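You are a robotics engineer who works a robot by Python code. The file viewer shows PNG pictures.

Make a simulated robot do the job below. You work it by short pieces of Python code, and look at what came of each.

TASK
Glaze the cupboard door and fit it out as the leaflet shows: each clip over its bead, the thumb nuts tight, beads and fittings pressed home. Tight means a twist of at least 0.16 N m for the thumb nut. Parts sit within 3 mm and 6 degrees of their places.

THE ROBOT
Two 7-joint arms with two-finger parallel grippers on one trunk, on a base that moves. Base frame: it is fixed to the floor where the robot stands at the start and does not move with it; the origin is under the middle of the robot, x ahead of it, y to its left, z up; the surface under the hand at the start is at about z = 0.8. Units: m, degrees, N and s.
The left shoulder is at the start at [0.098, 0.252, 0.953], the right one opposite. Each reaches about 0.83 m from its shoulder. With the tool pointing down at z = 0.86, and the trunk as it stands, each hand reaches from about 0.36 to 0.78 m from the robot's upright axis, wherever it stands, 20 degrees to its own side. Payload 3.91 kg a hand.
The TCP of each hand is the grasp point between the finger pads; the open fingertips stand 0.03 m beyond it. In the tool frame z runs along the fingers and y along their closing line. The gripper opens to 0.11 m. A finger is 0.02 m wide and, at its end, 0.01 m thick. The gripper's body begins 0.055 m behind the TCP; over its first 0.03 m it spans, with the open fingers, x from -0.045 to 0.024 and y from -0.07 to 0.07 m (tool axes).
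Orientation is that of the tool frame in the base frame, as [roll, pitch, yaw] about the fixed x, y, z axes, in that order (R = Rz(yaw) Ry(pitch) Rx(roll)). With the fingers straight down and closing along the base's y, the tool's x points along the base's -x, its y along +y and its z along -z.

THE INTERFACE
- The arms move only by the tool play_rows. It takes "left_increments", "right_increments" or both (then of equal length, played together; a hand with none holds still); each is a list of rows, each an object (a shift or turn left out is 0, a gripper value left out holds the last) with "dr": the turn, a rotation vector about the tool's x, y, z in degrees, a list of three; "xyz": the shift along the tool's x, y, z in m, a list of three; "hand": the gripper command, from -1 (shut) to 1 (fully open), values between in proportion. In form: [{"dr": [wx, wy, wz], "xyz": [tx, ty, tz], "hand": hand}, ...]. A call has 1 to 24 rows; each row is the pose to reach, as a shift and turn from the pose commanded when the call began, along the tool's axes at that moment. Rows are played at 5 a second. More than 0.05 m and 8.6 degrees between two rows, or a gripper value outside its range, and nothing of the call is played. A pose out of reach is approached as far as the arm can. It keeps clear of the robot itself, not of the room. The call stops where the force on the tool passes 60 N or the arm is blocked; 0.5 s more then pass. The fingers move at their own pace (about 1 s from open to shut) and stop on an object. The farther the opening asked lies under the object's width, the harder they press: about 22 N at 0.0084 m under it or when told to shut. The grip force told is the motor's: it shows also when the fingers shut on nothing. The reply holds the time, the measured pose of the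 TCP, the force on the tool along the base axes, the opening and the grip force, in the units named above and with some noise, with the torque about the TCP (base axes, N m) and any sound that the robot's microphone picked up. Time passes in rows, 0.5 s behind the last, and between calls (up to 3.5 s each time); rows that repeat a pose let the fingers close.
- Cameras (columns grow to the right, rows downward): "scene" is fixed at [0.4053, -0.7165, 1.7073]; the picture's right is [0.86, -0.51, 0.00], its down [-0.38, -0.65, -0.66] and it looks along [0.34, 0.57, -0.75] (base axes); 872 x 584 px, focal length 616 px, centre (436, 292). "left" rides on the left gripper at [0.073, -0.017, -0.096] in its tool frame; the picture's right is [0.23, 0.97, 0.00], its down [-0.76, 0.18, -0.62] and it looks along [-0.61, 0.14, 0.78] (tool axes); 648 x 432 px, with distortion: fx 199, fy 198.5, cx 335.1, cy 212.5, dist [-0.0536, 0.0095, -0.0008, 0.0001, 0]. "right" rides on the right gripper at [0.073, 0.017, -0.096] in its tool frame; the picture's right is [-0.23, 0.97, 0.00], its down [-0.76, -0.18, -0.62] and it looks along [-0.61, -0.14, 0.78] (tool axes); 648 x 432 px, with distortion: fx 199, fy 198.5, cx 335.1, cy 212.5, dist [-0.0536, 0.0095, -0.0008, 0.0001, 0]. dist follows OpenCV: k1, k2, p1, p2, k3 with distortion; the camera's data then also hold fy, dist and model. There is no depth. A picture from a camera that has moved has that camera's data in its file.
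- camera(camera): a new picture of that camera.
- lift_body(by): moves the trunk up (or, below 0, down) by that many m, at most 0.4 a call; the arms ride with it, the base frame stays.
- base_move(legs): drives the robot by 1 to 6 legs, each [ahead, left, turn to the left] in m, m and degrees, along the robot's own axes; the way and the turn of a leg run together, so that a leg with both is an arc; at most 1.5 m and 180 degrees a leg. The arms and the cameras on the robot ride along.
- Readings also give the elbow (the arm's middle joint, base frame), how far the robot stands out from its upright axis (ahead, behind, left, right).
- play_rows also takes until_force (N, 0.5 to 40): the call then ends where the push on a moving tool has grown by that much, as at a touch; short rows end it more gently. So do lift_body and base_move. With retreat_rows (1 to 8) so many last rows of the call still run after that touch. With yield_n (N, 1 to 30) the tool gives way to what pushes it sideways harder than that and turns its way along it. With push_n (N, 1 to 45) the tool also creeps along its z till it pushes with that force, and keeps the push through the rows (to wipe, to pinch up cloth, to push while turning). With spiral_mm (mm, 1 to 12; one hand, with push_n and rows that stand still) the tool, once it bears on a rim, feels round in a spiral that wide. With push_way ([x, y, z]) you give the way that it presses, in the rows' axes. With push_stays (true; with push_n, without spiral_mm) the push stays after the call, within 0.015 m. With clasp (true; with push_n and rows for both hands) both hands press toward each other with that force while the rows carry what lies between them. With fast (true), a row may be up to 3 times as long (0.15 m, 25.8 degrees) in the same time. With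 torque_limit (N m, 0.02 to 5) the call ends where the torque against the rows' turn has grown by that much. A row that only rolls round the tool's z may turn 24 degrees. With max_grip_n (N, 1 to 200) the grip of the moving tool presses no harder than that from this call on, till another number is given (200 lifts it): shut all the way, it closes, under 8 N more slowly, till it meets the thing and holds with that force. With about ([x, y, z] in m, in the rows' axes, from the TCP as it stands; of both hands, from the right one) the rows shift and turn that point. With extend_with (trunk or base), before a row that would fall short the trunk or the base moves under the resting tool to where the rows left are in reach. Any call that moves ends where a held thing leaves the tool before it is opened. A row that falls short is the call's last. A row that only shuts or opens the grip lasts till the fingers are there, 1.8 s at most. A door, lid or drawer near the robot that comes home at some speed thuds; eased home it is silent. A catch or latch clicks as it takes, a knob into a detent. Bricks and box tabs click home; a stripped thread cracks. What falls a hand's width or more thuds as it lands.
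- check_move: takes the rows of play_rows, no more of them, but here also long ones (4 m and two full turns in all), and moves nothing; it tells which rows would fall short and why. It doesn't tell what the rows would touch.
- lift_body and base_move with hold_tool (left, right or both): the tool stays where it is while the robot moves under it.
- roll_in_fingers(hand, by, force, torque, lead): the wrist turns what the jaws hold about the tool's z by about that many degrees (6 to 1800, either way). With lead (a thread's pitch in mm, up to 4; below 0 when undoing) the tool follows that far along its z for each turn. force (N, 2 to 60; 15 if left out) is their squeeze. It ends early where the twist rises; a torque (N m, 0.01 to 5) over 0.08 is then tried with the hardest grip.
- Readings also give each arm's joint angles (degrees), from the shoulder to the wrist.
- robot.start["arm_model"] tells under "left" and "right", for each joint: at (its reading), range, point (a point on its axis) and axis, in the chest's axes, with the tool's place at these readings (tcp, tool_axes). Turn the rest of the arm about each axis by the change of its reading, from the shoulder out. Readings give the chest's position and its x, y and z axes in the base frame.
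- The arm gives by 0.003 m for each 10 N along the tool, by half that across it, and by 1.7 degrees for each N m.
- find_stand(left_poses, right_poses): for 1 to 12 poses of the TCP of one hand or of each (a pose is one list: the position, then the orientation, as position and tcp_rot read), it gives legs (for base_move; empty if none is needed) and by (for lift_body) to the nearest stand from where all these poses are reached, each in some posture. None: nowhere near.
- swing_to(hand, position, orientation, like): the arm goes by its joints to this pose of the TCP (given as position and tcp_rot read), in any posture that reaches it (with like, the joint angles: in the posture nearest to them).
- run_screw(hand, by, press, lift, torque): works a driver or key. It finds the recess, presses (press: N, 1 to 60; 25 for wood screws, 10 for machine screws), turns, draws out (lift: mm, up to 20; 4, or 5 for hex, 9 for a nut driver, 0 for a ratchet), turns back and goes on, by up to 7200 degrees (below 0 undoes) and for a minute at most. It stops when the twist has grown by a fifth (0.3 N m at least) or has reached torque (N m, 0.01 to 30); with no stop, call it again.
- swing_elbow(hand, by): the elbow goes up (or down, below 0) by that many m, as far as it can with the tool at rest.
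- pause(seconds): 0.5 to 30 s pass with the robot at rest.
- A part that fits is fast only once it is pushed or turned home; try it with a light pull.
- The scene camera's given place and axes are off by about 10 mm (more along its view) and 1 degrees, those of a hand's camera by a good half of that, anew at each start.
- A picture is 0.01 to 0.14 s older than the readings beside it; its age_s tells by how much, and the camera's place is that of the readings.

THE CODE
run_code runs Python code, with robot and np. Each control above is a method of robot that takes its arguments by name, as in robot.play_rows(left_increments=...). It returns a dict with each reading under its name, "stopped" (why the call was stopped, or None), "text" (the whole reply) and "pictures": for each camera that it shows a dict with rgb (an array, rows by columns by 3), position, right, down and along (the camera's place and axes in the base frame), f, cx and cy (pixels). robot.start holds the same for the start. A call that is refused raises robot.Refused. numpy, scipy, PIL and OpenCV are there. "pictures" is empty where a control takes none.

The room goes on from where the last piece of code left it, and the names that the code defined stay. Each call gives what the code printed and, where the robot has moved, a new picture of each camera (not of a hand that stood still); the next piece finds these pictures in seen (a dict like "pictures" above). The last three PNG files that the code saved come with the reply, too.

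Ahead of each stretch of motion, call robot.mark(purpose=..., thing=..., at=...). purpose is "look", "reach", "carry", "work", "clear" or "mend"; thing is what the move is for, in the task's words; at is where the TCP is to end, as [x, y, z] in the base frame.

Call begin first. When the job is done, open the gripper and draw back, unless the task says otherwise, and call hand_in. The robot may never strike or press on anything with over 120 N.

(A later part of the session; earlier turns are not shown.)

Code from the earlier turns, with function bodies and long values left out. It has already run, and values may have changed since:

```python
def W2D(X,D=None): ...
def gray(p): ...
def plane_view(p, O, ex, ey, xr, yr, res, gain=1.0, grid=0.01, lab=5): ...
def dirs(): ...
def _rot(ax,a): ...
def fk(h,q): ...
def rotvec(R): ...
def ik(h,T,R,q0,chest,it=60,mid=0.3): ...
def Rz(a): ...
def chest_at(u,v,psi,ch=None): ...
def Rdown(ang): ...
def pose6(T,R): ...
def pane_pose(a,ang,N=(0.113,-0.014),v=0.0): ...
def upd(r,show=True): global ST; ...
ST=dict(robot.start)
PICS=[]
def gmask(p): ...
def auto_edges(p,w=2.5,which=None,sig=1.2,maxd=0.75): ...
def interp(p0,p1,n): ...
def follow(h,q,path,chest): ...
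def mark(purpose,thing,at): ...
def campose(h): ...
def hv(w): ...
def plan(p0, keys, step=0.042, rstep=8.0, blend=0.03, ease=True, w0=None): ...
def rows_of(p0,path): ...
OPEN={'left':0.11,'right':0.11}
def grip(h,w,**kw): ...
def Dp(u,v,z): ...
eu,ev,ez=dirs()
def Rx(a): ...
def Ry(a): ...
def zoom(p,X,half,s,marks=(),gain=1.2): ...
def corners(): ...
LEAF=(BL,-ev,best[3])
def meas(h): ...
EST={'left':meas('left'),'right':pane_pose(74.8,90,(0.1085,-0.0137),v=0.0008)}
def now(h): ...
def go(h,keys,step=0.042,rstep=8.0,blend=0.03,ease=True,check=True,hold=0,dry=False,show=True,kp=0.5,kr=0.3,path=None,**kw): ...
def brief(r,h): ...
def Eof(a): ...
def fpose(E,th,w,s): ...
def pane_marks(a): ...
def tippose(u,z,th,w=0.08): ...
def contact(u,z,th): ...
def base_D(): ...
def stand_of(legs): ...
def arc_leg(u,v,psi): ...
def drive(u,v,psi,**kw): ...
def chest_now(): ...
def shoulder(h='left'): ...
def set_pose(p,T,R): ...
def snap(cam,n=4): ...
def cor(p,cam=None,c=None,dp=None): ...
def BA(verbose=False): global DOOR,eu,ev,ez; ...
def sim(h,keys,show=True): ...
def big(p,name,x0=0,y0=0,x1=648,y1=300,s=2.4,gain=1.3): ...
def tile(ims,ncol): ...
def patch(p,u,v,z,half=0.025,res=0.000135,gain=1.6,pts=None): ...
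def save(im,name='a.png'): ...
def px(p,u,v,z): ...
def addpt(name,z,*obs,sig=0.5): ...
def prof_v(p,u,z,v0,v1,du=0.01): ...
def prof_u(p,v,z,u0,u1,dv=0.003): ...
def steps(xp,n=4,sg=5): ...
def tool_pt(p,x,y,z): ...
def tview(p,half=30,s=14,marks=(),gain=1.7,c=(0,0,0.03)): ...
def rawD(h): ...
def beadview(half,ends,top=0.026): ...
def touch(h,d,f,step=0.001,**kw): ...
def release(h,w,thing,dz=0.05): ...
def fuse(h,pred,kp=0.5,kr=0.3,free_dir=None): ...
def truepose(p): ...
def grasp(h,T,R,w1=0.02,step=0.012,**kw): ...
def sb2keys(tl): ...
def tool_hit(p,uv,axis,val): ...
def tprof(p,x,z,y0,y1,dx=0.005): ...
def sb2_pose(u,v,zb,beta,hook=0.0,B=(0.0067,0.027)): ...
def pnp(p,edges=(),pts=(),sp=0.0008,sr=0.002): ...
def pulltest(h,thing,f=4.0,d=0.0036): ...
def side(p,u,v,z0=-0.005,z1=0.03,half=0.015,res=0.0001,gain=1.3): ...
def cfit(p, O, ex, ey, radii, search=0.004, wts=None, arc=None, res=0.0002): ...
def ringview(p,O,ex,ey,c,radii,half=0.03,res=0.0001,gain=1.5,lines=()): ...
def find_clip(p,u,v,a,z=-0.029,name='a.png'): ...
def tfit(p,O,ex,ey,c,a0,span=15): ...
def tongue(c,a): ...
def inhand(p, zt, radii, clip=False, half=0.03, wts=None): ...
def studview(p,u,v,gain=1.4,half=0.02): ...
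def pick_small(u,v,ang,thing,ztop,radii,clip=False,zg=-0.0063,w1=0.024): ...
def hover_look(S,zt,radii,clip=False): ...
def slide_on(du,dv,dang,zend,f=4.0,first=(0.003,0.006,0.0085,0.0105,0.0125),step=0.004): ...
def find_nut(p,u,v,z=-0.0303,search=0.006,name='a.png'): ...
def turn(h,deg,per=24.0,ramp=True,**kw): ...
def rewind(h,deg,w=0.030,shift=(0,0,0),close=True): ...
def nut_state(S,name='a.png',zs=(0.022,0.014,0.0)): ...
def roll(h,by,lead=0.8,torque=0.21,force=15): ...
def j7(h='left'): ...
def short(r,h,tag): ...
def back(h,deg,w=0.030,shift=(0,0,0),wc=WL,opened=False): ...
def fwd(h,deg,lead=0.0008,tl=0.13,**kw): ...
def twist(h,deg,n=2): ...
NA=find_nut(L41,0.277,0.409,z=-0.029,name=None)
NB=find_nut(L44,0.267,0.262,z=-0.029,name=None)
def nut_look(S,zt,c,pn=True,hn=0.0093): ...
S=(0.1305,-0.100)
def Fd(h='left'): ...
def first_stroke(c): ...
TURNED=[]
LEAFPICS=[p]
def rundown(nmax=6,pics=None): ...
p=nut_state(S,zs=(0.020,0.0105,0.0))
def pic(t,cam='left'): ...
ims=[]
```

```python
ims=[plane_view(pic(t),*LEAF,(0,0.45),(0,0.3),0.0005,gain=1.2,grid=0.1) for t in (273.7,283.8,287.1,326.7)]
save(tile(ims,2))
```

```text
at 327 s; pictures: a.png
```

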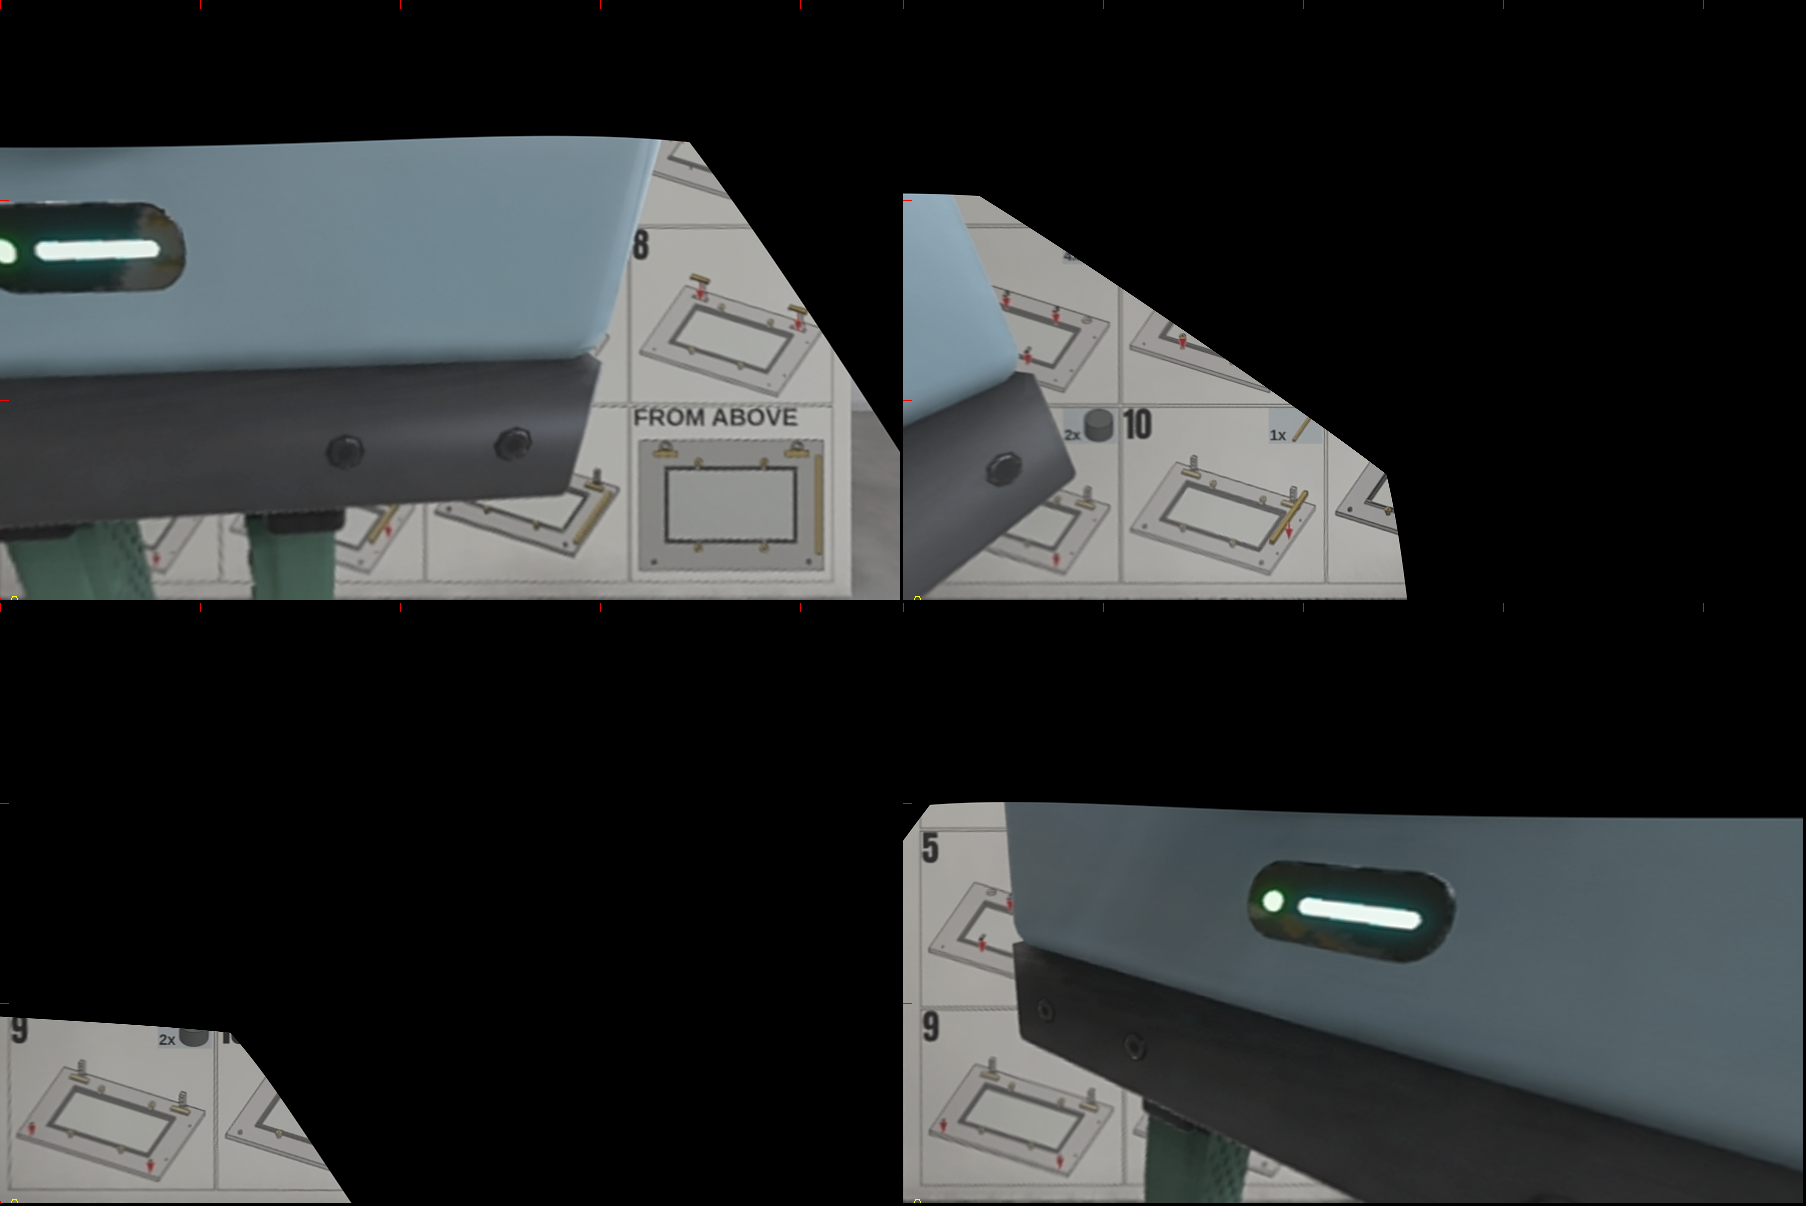

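```python
T0,R0=now('left'); Rn=Rdown(185)
mark('reach','thumb nut',Dp(*NB,-0.0063))
keys=[(T0+ez*0.045,R0,0.034),(Dp(NB[0]-0.03,NB[1]-0.07,0.092),Rdown(178),0.036),(Dp(*NB,0.055),Rn,0.036),(Dp(*NB,0.02),Rn,0.036)]
r=go('left',keys,blend=0.022)
p=snap('left'); Lb=p
n1=find_nut(p,*NB,z=-0.029)
```

```text
time: 329.8; opening: 0.0361; gripper_force: 0.0; joint angles: [90.0, 97.0, -64.7, 76.3, 95.5, -84.3, 39.7]; left roll: [210.0, -130.0] | F [ 0.3 -0.7 -0.4] M [-0.01  0.02 -0.02] | D [270.4 264.2  23.4] ang -175.2 z [-0.003 -0.002 -1.   ]
   meas-pred mm [ 1.2 -0.7  2.8] deg [-0.1   0.23 -0.25] EST [269.3 264.1  22.6]
nut [267.7 265.2] 6.100363844043567
at 330 s; pictures: scene, left, a.png
```

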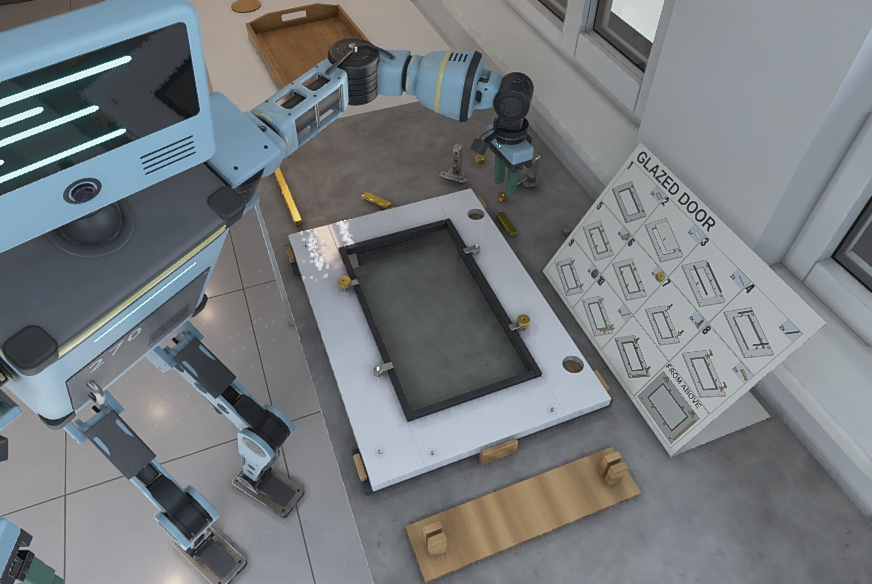

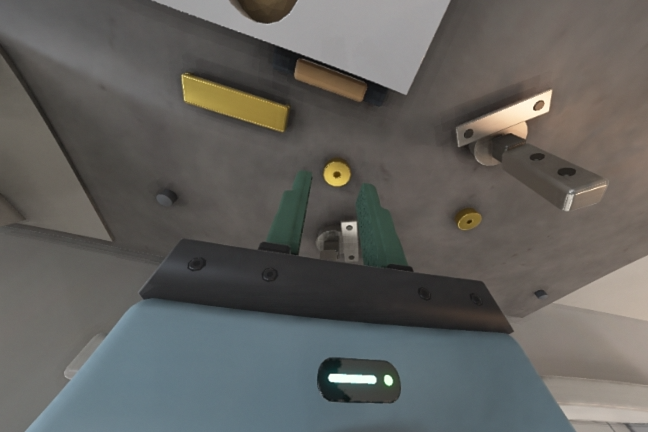

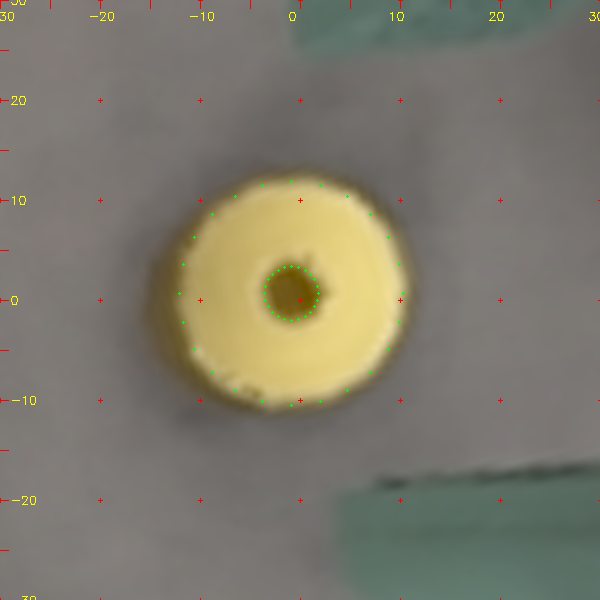

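```python
c,zt,im0=pick_small(n1[0],n1[1],185,'thumb nut',-0.029,(0.0027,0.0115),False,w1=0.032,zg=-0.0054)
Lb2=PICS[-1]
save(im0,'b.png'); print(zt)
assert 0.019<ST['left_opening']<0.024 and zt<0.0255
S=(-0.131,-0.099); Rp=Rdown(215); Tp=Dp(*S,0.052)-Rp@np.array([c[0],c[1],0])
mark('carry','thumb nut',Tp)
T0,R0=now('left')
keys=[(T0+ez*0.05,R0),(Dp(0.21,0.225,0.09),Rdown(187)),(Tp+ez*0.038,Rp),(Tp+ez*0.019,Rp)]
r=go('left',keys,blend=0.025)
p,H,ex,ey=nut_look(S,zt,c)
```

```text
time: 331.5; opening: 0.0219; gripper_force: 22.1; joint angles: [87.6, 97.1, -67.8, 76.9, 96.9, -78.5, 39.7]; left roll: [210.0, -130.0] | F [-0.  -0.4 -0.1] M [0.   0.   0.02] | D [267.6 265.8  -5.5] ang -175.3 z [ 0.006 -0.007 -1.   ]
   meas-pred mm [ 0.   0.6 -0.3] deg [-0.33 -0.25 -0.31] EST [267.7 265.5  -5.5]
in hand x -0.20 y 0.10 tongue None score 6.75
0.023388311451077146
time: 335.1; opening: 0.0218; gripper_force: 22.2; joint angles: [113.8, 45.4, -74.7, 125.0, 90.6, -101.2, 168.8]; left roll: [340.0, 0.0] | F [ 0.  -1.2 -0.4] M [-0.02 -0.03  0.02] | D [-132.2 -100.2   68.6] ang -145.1 z [ 0.004  0.001 -1.   ]
   meas-pred mm [-1.3 -1.1 -2.8] deg [ 0.02 -0.24 -0.06] EST [-131.9  -99.9   68.4]
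left AB 30 off -0.03 
left DA 27 off 1.06 
pnp: TCP [-132.  -100.2   68.6] was [-131.9  -99.9   68.4] rot [-0.02 -0.   -0.03] rms 0.04
hole [-131.8 -100.    35.9]
picture right = [ 0.57 -0.82] up = [0.82 0.57]
at 335 s; pictures: scene, left, b.png, a.png
```

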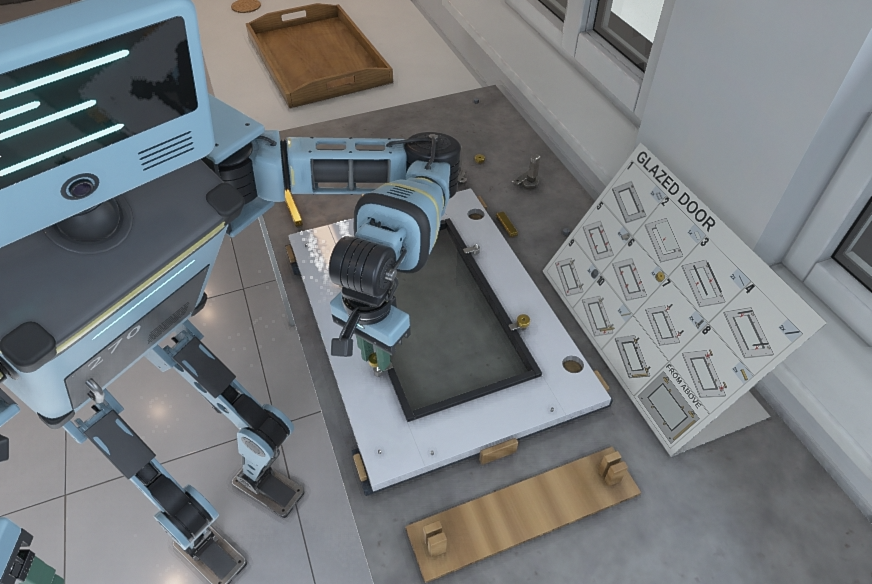

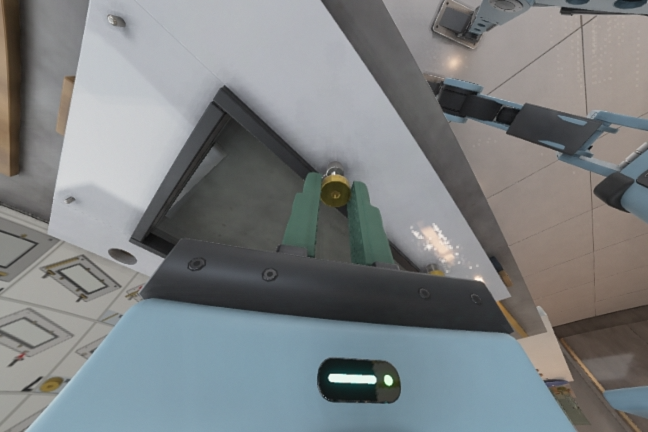

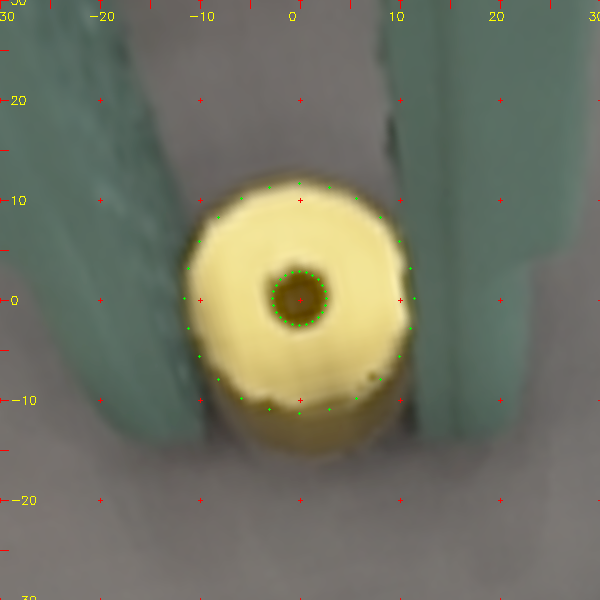

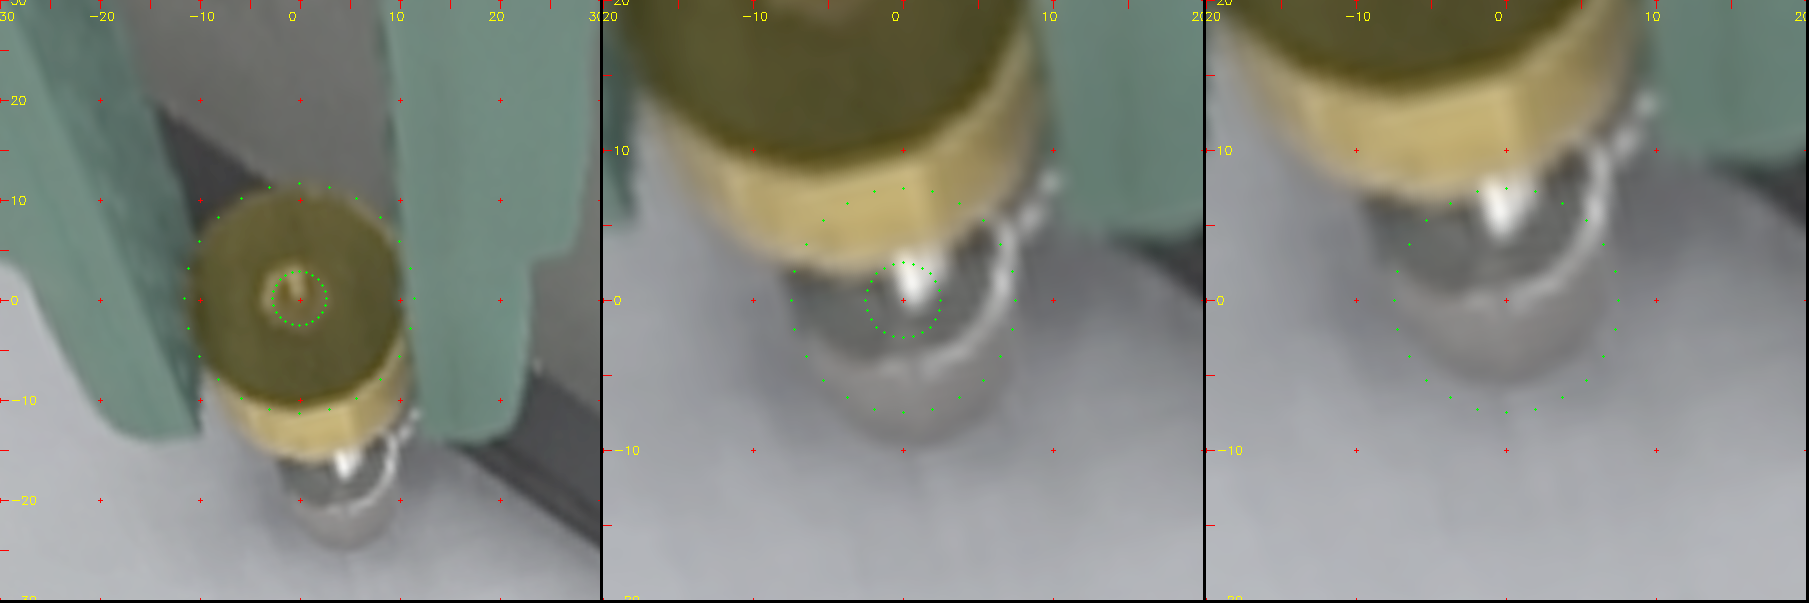

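```python
r=slide_on(0.0014,0.0013,-4.0,0.040,f=3.5,first=(0.003,0.007,0.010,0.0125,0.0145),step=0.002)
p,H,ex,ey=nut_look(S,zt,c)
```

```text
time: 337.0; opening: 0.0218; gripper_force: 22.3; joint angles: [112.0, 46.4, -75.2, 125.4, 88.4, -100.1, 164.0]; left roll: [330.0, -10.0]; stopped in row 7 (left hand): the force on the tool changed by as much as was asked; the commanded pose now lies on the row's line, as far along as the tool got | F [ 0.1 -0.1  0.5] M [-0.01 -0.01  0.  ] | D [-128.8  -97.9   53.5] ang -148.9 z [ 0.002 -0.001 -1.   ]
   meas-pred mm [1.7 0.5 0. ] deg [-0.06 -0.06  0.13] EST [-130.5  -98.6   53.3]
(array([-128.9,  -98.3,   53.2]), array([-128.8,  -97.9,   53.5]))
left AB 27 off -1.86 
left DA 21 off 1.12 
pnp: TCP [-129.   -98.9   53.5] was [-130.5  -98.6   53.3] rot [-0.04 -0.06 -0.01] rms 0.15
hole [-128.8  -98.7   20.8]
picture right = [ 0.51 -0.86] up = [0.86 0.51]
at 337 s; pictures: scene, left, a.png
```

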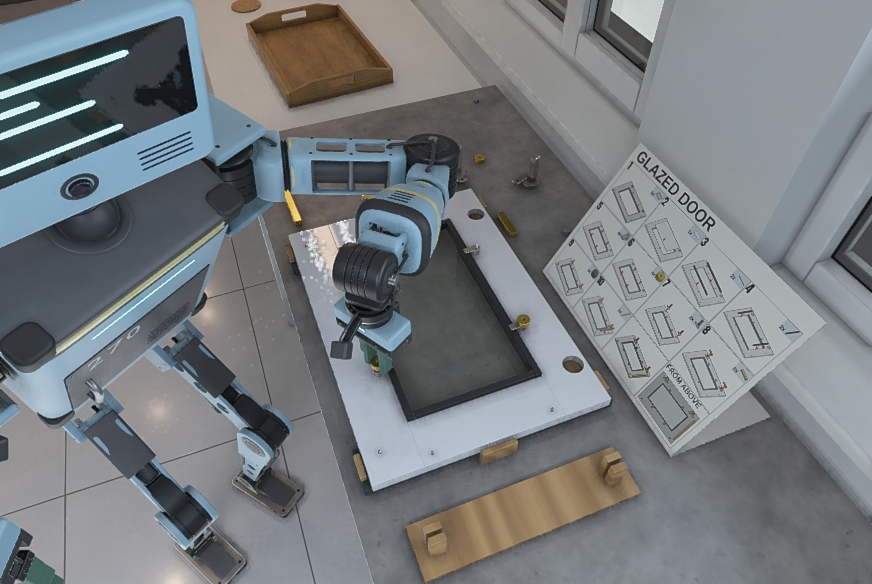

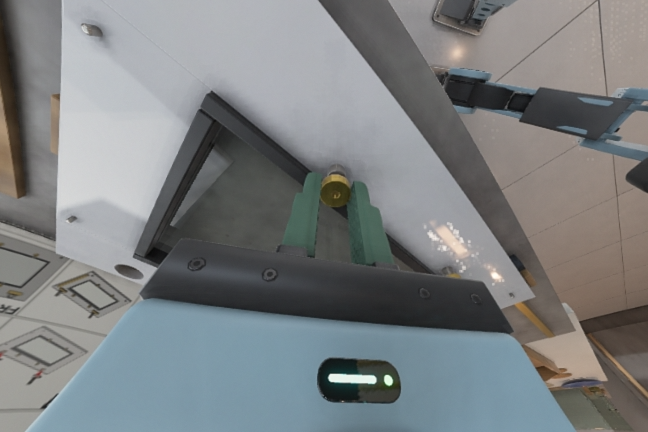

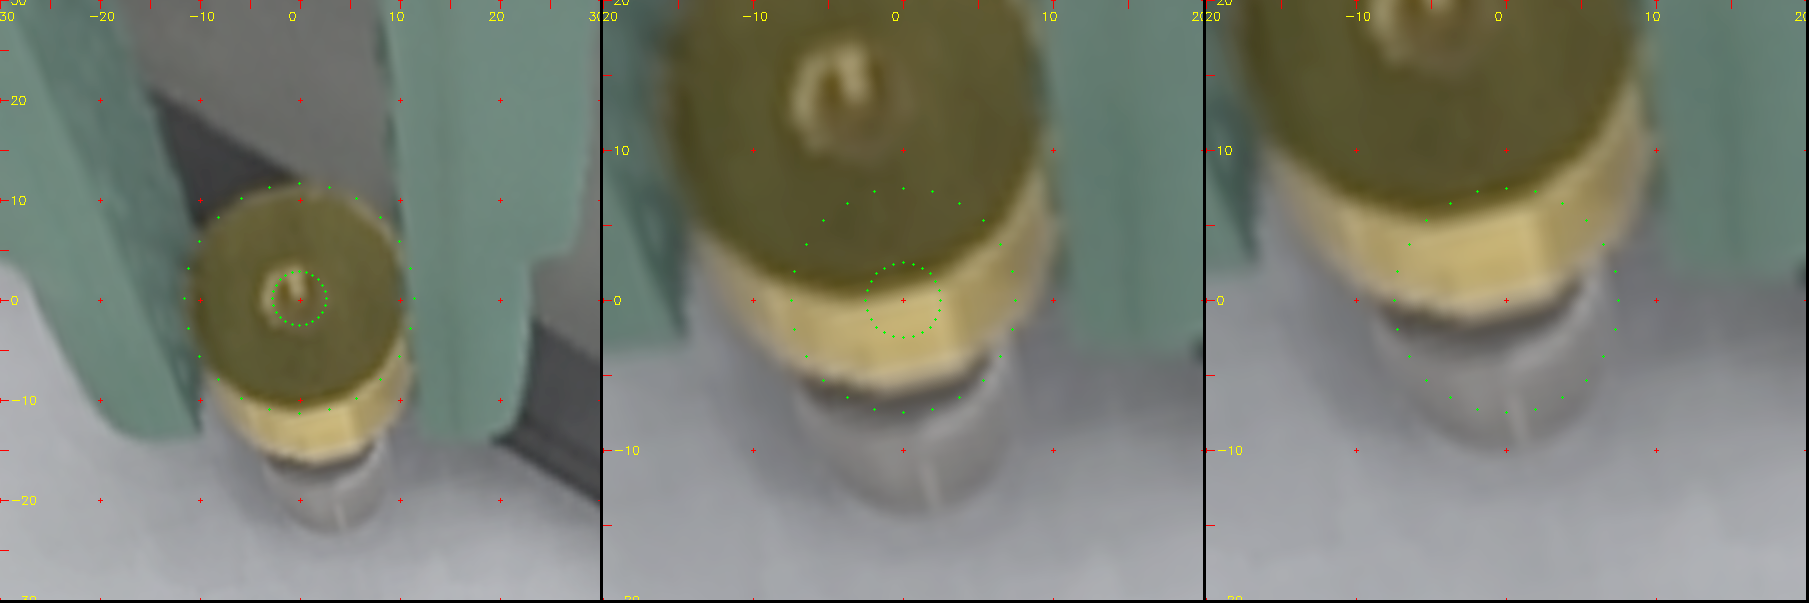

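```python
r=slide_on(-0.0019,-0.0004,0.0,0.041,f=3.5,first=(-0.0003,0.0003,0.0015,0.003),step=0.002)
p,H,ex,ey=nut_look(S,zt,c)
```

```text
time: 338.9; opening: 0.0218; gripper_force: 22.6; joint angles: [111.3, 46.1, -75.6, 125.4, 87.5, -99.8, 164.2]; left roll: [330.0, -10.0]; stopped in row 7 (left hand): the force on the tool changed by as much as was asked; the commanded pose now lies on the row's line, as far along as the tool got | F [ 0.8 -1.   0.7] M [ 0.   -0.02  0.01] | D [-130.9 -100.2   49. ] ang -148.9 z [ 0.004  0.    -1.   ]
   meas-pred mm [ 1.7 -0.2 -0. ] deg [ 0.   -0.13  0.14] EST [-132.4  -99.    48.3]
(array([-130.5,  -98.2,   47.6]), array([-130.9, -100.2,   49. ]))
left AB 23 off -2.03 
left DA 25 off 0.26 
pnp: TCP [-130.7  -99.    48.2] was [-132.4  -99.    48.3] rot [-0.01 -0.06 -0.03] rms 0.17
hole [-130.5  -98.8   15.5]
picture right = [ 0.51 -0.86] up = [0.86 0.51]
at 339 s; pictures: scene, left, a.png
```

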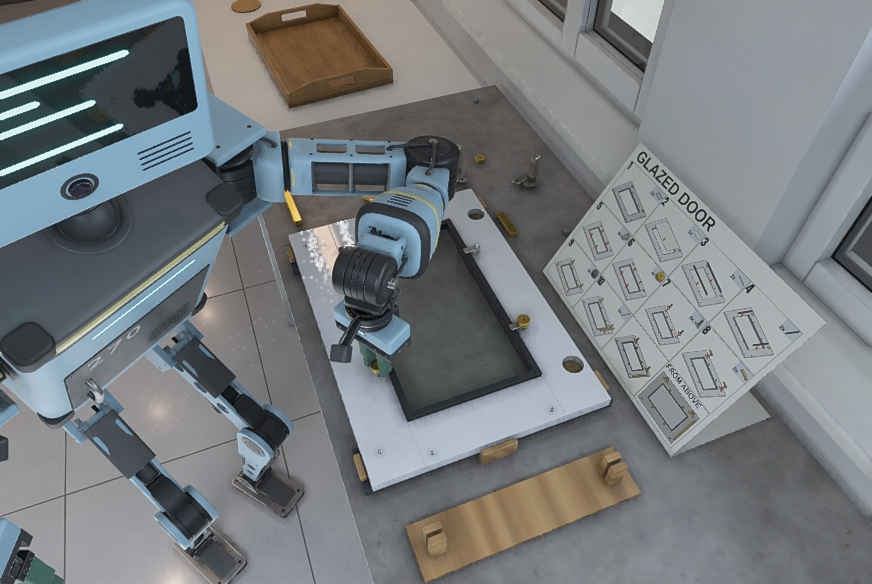

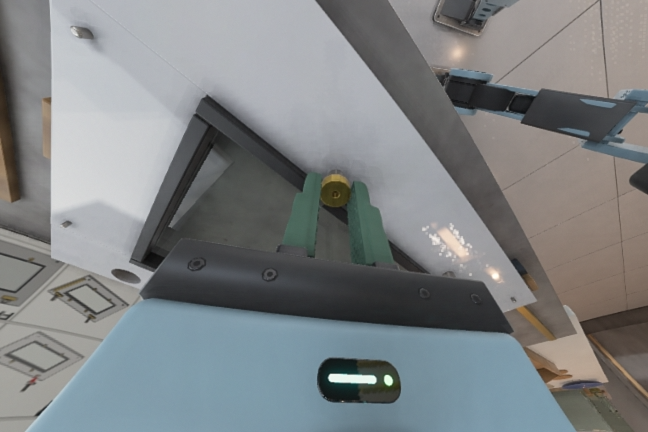

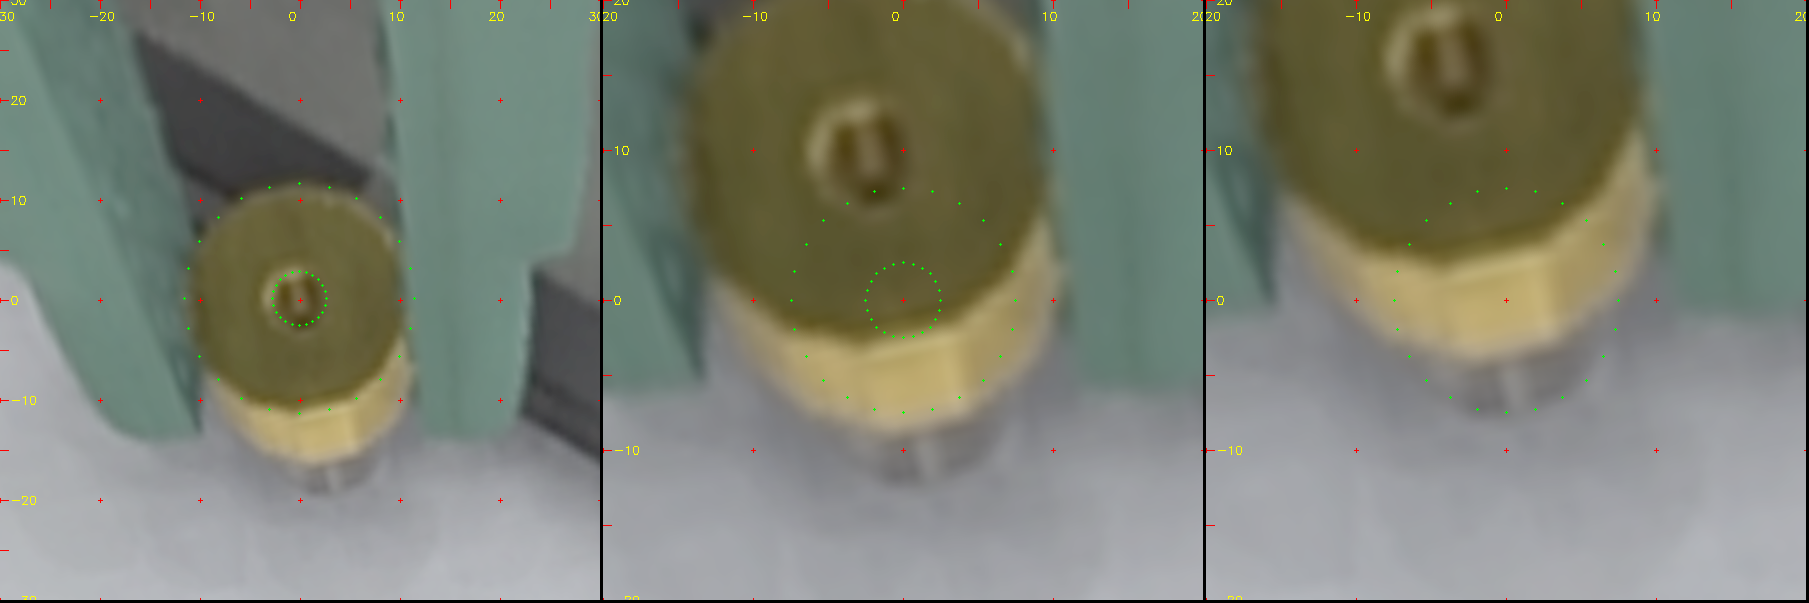

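```python
TURNED=[]
r=first_stroke(c)
if not r['stopped']: r=rundown(5)
p=nut_state(S,zs=(0.020,0.0105,0.0))
```

```text
time: 343.2; opening: 0.0205; gripper_force: 22.2; joint angles: [108.7, 45.6, -72.8, 125.3, 86.5, -101.4, -157.3]; left roll: [10.0, -330.0] | F [-2.4 -4.9  1.3] M [-0.13  0.15  0.  ] | D [-130.9  -99.6   47.2] ang -110.3 z [-0.001 -0.003 -1.   ]
(array([-133. , -100.8,   46.4]), array([-130.9,  -99.6,   47.2]))
shift [-0.23295772 -0.66282391  0.52      ]
back t 347.9 w 0.0211 g 8.7 F [ 0.1  0.6 -0.5] M [-0.01 -0.01 -0.02] D [-130.9  -99.1   45. ] j7 156.8 []
turn t 351.4 w 0.0211 g 8.8 F [-1.2  3.8  0.3] M [ 0.1  -0.04  0.04] D [-132.4  -99.1   44.3] j7 -157.3 []
back t 356.1 w 0.0211 g 8.2 F [0.5 0.2 0.6] M [ 0.   -0.01  0.  ] D [-132.2  -99.7   44.8] j7 157.5 []
turn t 359.5 w 0.0211 g 8.8 F [0.  0.4 2.3] M [-0.    0.07 -0.01] D [-132.2 -100.4   44.8] j7 -156.8 []
back t 363.9 w 0.0208 g 8.6 F [ 1.5 -0.4 -0.5] M [ 0.06  0.05 -0.01] D [-130.4  -98.8   44.5] j7 156.9 []
turn t 367.4 w 0.0208 g 8.8 F [-0.9  0.5  0.1] M [0.05 0.04 0.01] D [-131.3  -98.    43.8] j7 -156.9 []
back t 371.6 w 0.0209 g 8.5 F [-0.1  0.5 -0.3] M [-0.03 -0.02 -0.01] D [-130.5  -99.    44. ] j7 156.8 []
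turn t 374.3 w 0.0208 g 9.1 F [-0.4  0.2 -0.2] M [ 0.02 -0.04  0.04] D [-130.8  -99.3   43.4] j7 -44.7 ['stopped in row 12 (left hand): the torque grew by the amount asked; the commanded pose is now the measured one']
[321.5, 314.1, 314.3, 313.8, 201.5] 1465.2
left AB 14 off -0.23 
left DA 16 off 1.15 
pnp: TCP [-130.5  -99.8   43.7] was [-130.8  -99.3   43.4] rot [-0.08 -0.    0.01] rms 0.11
picture right = [-0.04  1.  ] up = [-1.   -0.04]
at 374 s; pictures: scene, left, a.png
```

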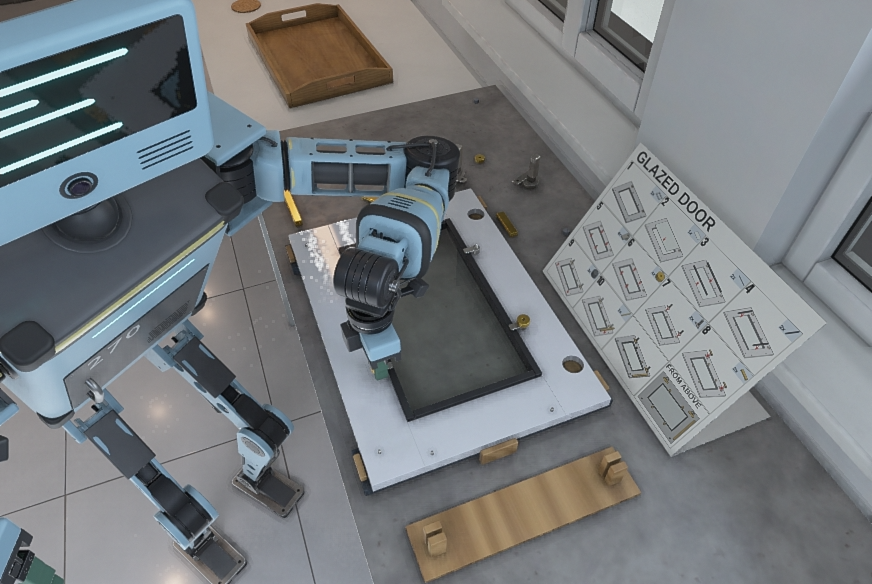

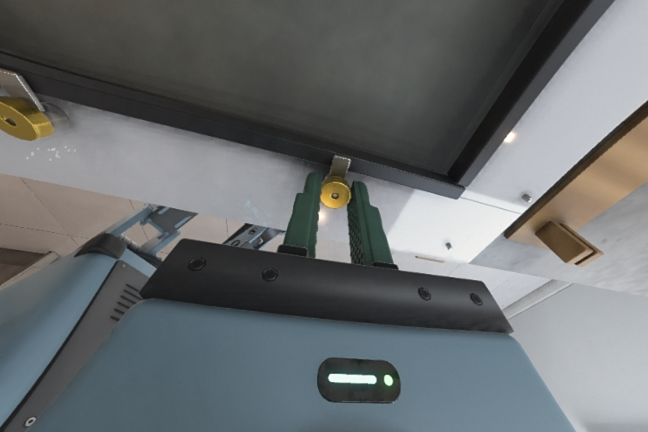

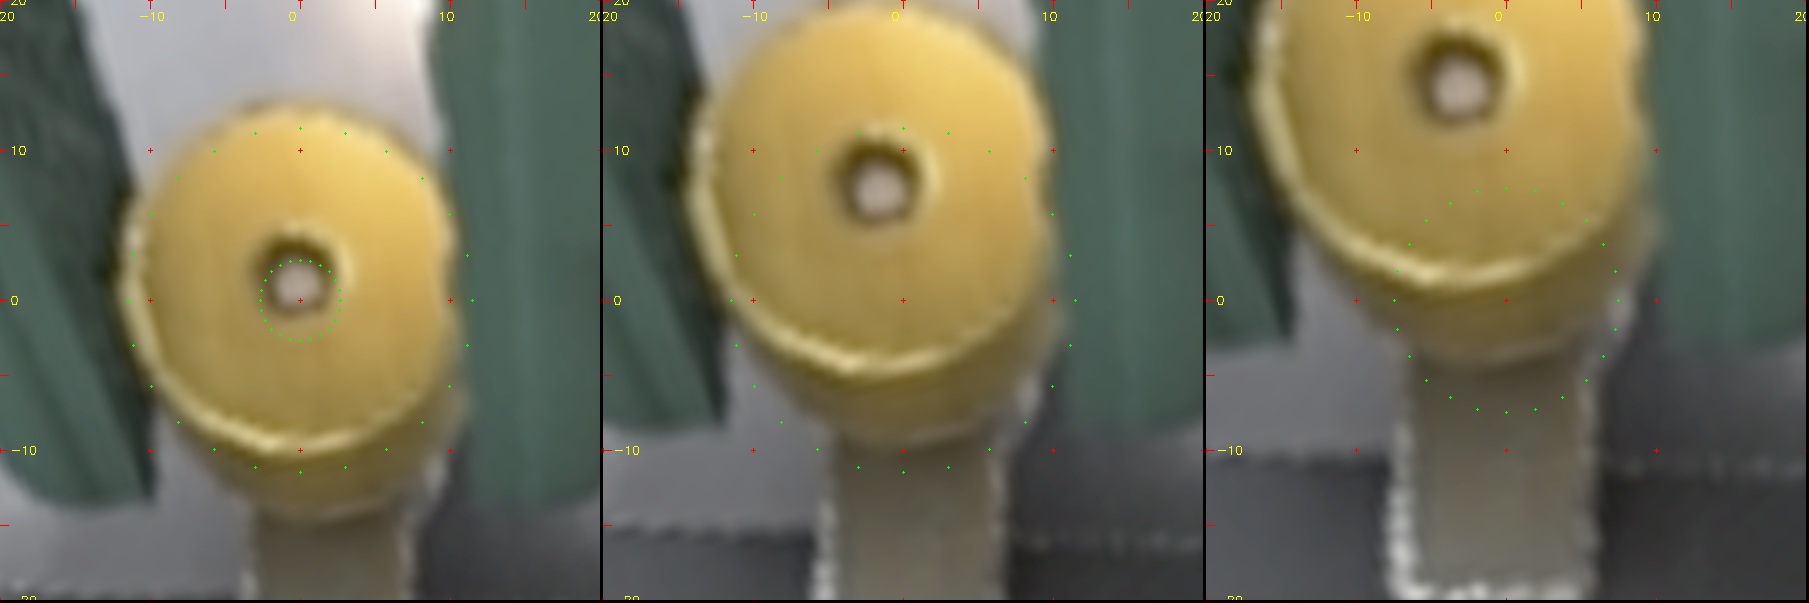

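```python
def finish(h='left',goal=0.235):
    step=2.5; first=True; tot=0
    for i in range(10):
        rows=([{'hand':-1.0}] if first else [])+[{'dr':[0,0,float(step*k)],'hand':-1.0} for k in ((0.5,1.0) if step<4 else (0.33,0.67,1.0))]; first=False; tot+=step
        r=upd(robot.play_rows(**{h+'_increments':rows}),False); EST[h]=meas(h); OPEN[h]=0.0; short(r,h,'tighten %.1f'%tot)
        M=r[h+'_wrist_torque'][2]
        if M>=goal or 'heard' in r['text'] or j7(h)<-165: break
        step=float(np.clip((0.29-M)/0.11*(1 if i<1 else 2),1.2,5))
    return M
M=finish()
```

```text
tighten 2.5 t 375.5 w 0.0207 g 21.3 F [ 0.1  0.3 -0.9] M [-0.13  0.03  0.2 ] D [-130.8  -99.1   43.1] j7 -47.1 []
tighten 3.7 t 376.2 w 0.0207 g 21.0 F [-0.4  0.1 -0.1] M [-0.11  0.07  0.25] D [-130.4  -99.5   43.5] j7 -48.2 []
at 376 s; pictures: scene, left
```

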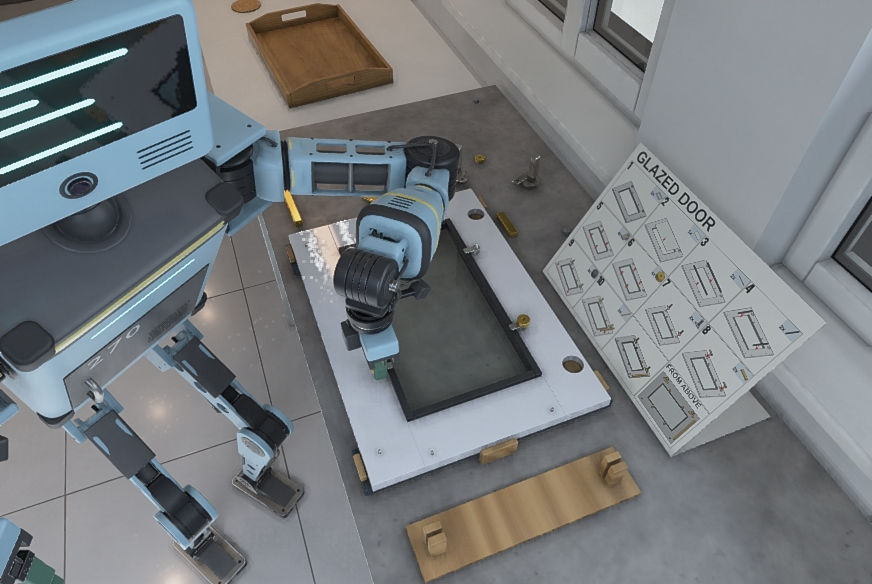

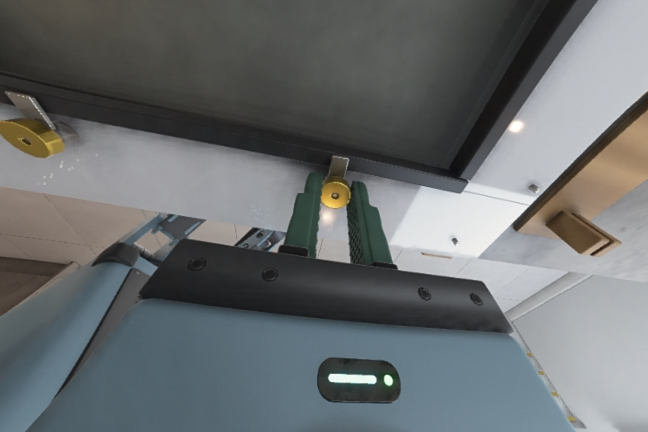

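```python
release('left',0.034,'thumb nut')
T0,R0=now('left'); Rn=Rdown(165)
mark('reach','thumb nut',Dp(*NA,-0.0063))
keys=[(T0+ez*0.045,R0,0.034),(Dp(0.07,0.15,0.108),Rdown(85),0.036),(Dp(NA[0]-0.005,NA[1]-0.008,0.108),Rdown(160),0.036),(Dp(*NA,0.06),Rn,0.036),(Dp(*NA,0.02),Rn,0.036)]
r=go('left',keys,blend=0.02)
p=snap('left'); La=p
n1=find_nut(p,*NA,z=-0.029)
```

```text
time: 376.8; mean force: [-0.36, 0.18, 0.33]; opening: 0.0346; gripper_force: 0.2; joint angles: [110.6, 46.1, -76.0, 125.1, 87.1, -99.2, -48.7]; left roll: [120.0, -220.0] | F [ 0.7  0.4 -0.2] M [-0.02 -0.01 -0.01] | D [-130.6  -98.9   43.4] ang -1.5 z [-0.003  0.004 -1.   ]
time: 383.0; opening: 0.0358; gripper_force: 0.1; joint angles: [107.8, 103.6, -86.1, 62.1, 97.8, -82.9, -2.3]; left roll: [170.0, -170.0] | F [-0.4 -0.1  0.8] M [-0.    0.01 -0.03] | D [278.5 407.3  21.2] ang 164.6 z [-0.001 -0.005 -1.   ]
   meas-pred mm [ 2.2 -0.9  0.6] deg [-0.33  0.08 -0.42] EST [278.4 408.   20.3]
nut [276.5 409.4] 6.717323596114463
at 383 s; pictures: scene, left, a.png
```

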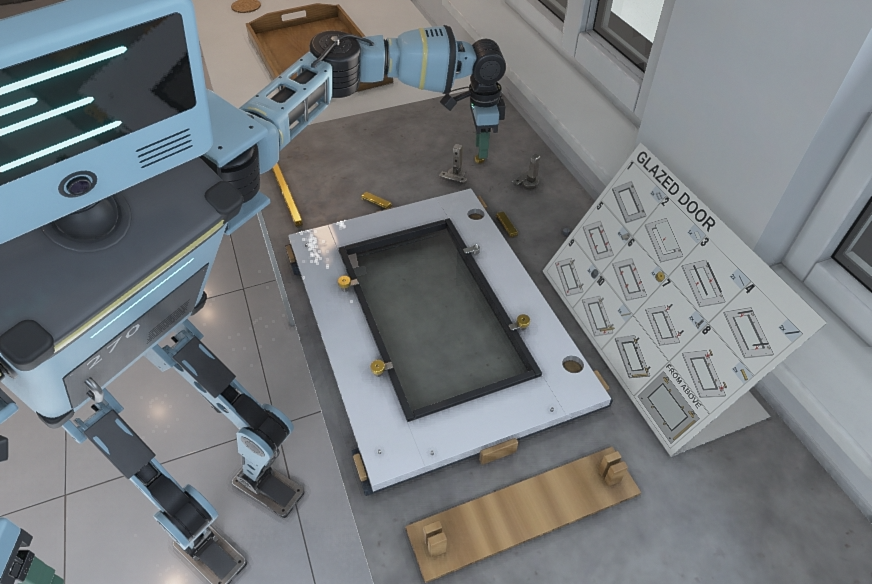

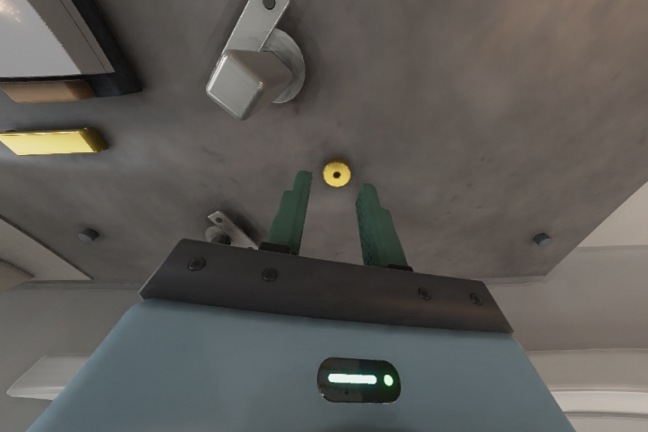

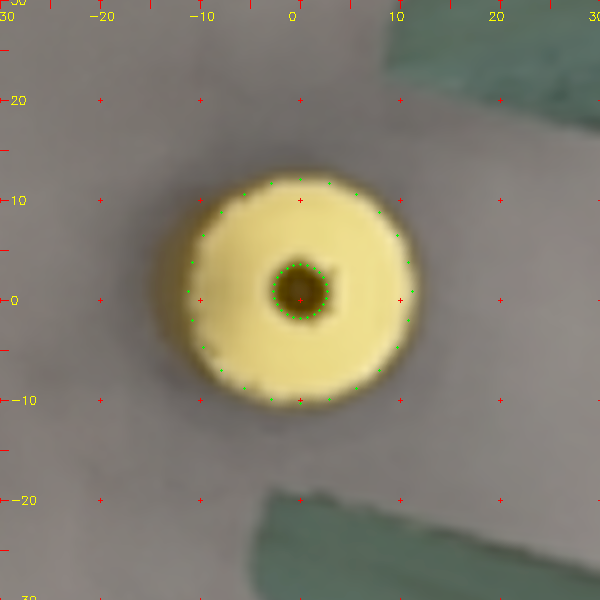

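```python
c,zt,im0=pick_small(n1[0]+0.0004,n1[1],165,'thumb nut',-0.029,(0.0027,0.0115),False,w1=0.032,zg=-0.006)
La2=PICS[-1]
save(im0,'b.png'); print(zt)
assert 0.019<ST['left_opening']<0.024 and zt<0.0255
S=(0.131,0.1005); Rp=Rdown(215); Tp=Dp(*S,0.052)-Rp@np.array([c[0],c[1],0])
mark('carry','thumb nut',Tp)
T0,R0=now('left')
keys=[(T0+ez*0.06,R0),(Dp(0.268,0.375,0.105),Rdown(172)),(Dp(0.17,0.18,0.1),Rdown(205)),(Tp+ez*0.036,Rp),(Tp+ez*0.019,Rp)]
r=go('left',keys,blend=0.02)
p,H,ex,ey=nut_look(S,zt,c)
```

```text
time: 384.7; opening: 0.0219; gripper_force: 21.9; joint angles: [107.2, 103.3, -89.8, 62.4, 99.8, -78.8, -2.3]; left roll: [170.0, -170.0] | F [-0.8 -0.7  0.4] M [-0.01 -0.    0.01] | D [277.5 408.3  -4.9] ang 164.6 z [ 0.002 -0.    -1.   ]
   meas-pred mm [ 1.  -1.8  0.3] deg [-0.02 -0.03 -0.45] EST [277.4 408.1  -5.8]
in hand x 1.40 y 0.20 tongue None score 6.73
0.023253585520189832
time: 387.5; opening: 0.0218; gripper_force: 21.9; joint angles: [107.4, 90.5, -70.0, 109.6, 91.8, -95.2, 109.4]; left roll: [280.0, -60.0] | F [0.  0.  0.8] M [0.   0.   0.02] | D [132.8 104.4  70.1] ang -144.9 z [-0.001  0.004 -1.   ]
   meas-pred mm [-0.5  2.3 -1.1] deg [0.16 0.01 0.11] EST [132.  103.1  70.4]
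left BC 20 off -0.68 
left CD 17 off -0.39 
pnp: TCP [131.9 102.9  70. ] was [132.  103.1  70.4] rot [-0.04  0.01  0.02] rms 0.09
hole [130.6 102.2  37.4]
picture right = [ 0.57 -0.82] up = [0.82 0.57]
at 388 s; pictures: scene, left, b.png, a.png
```

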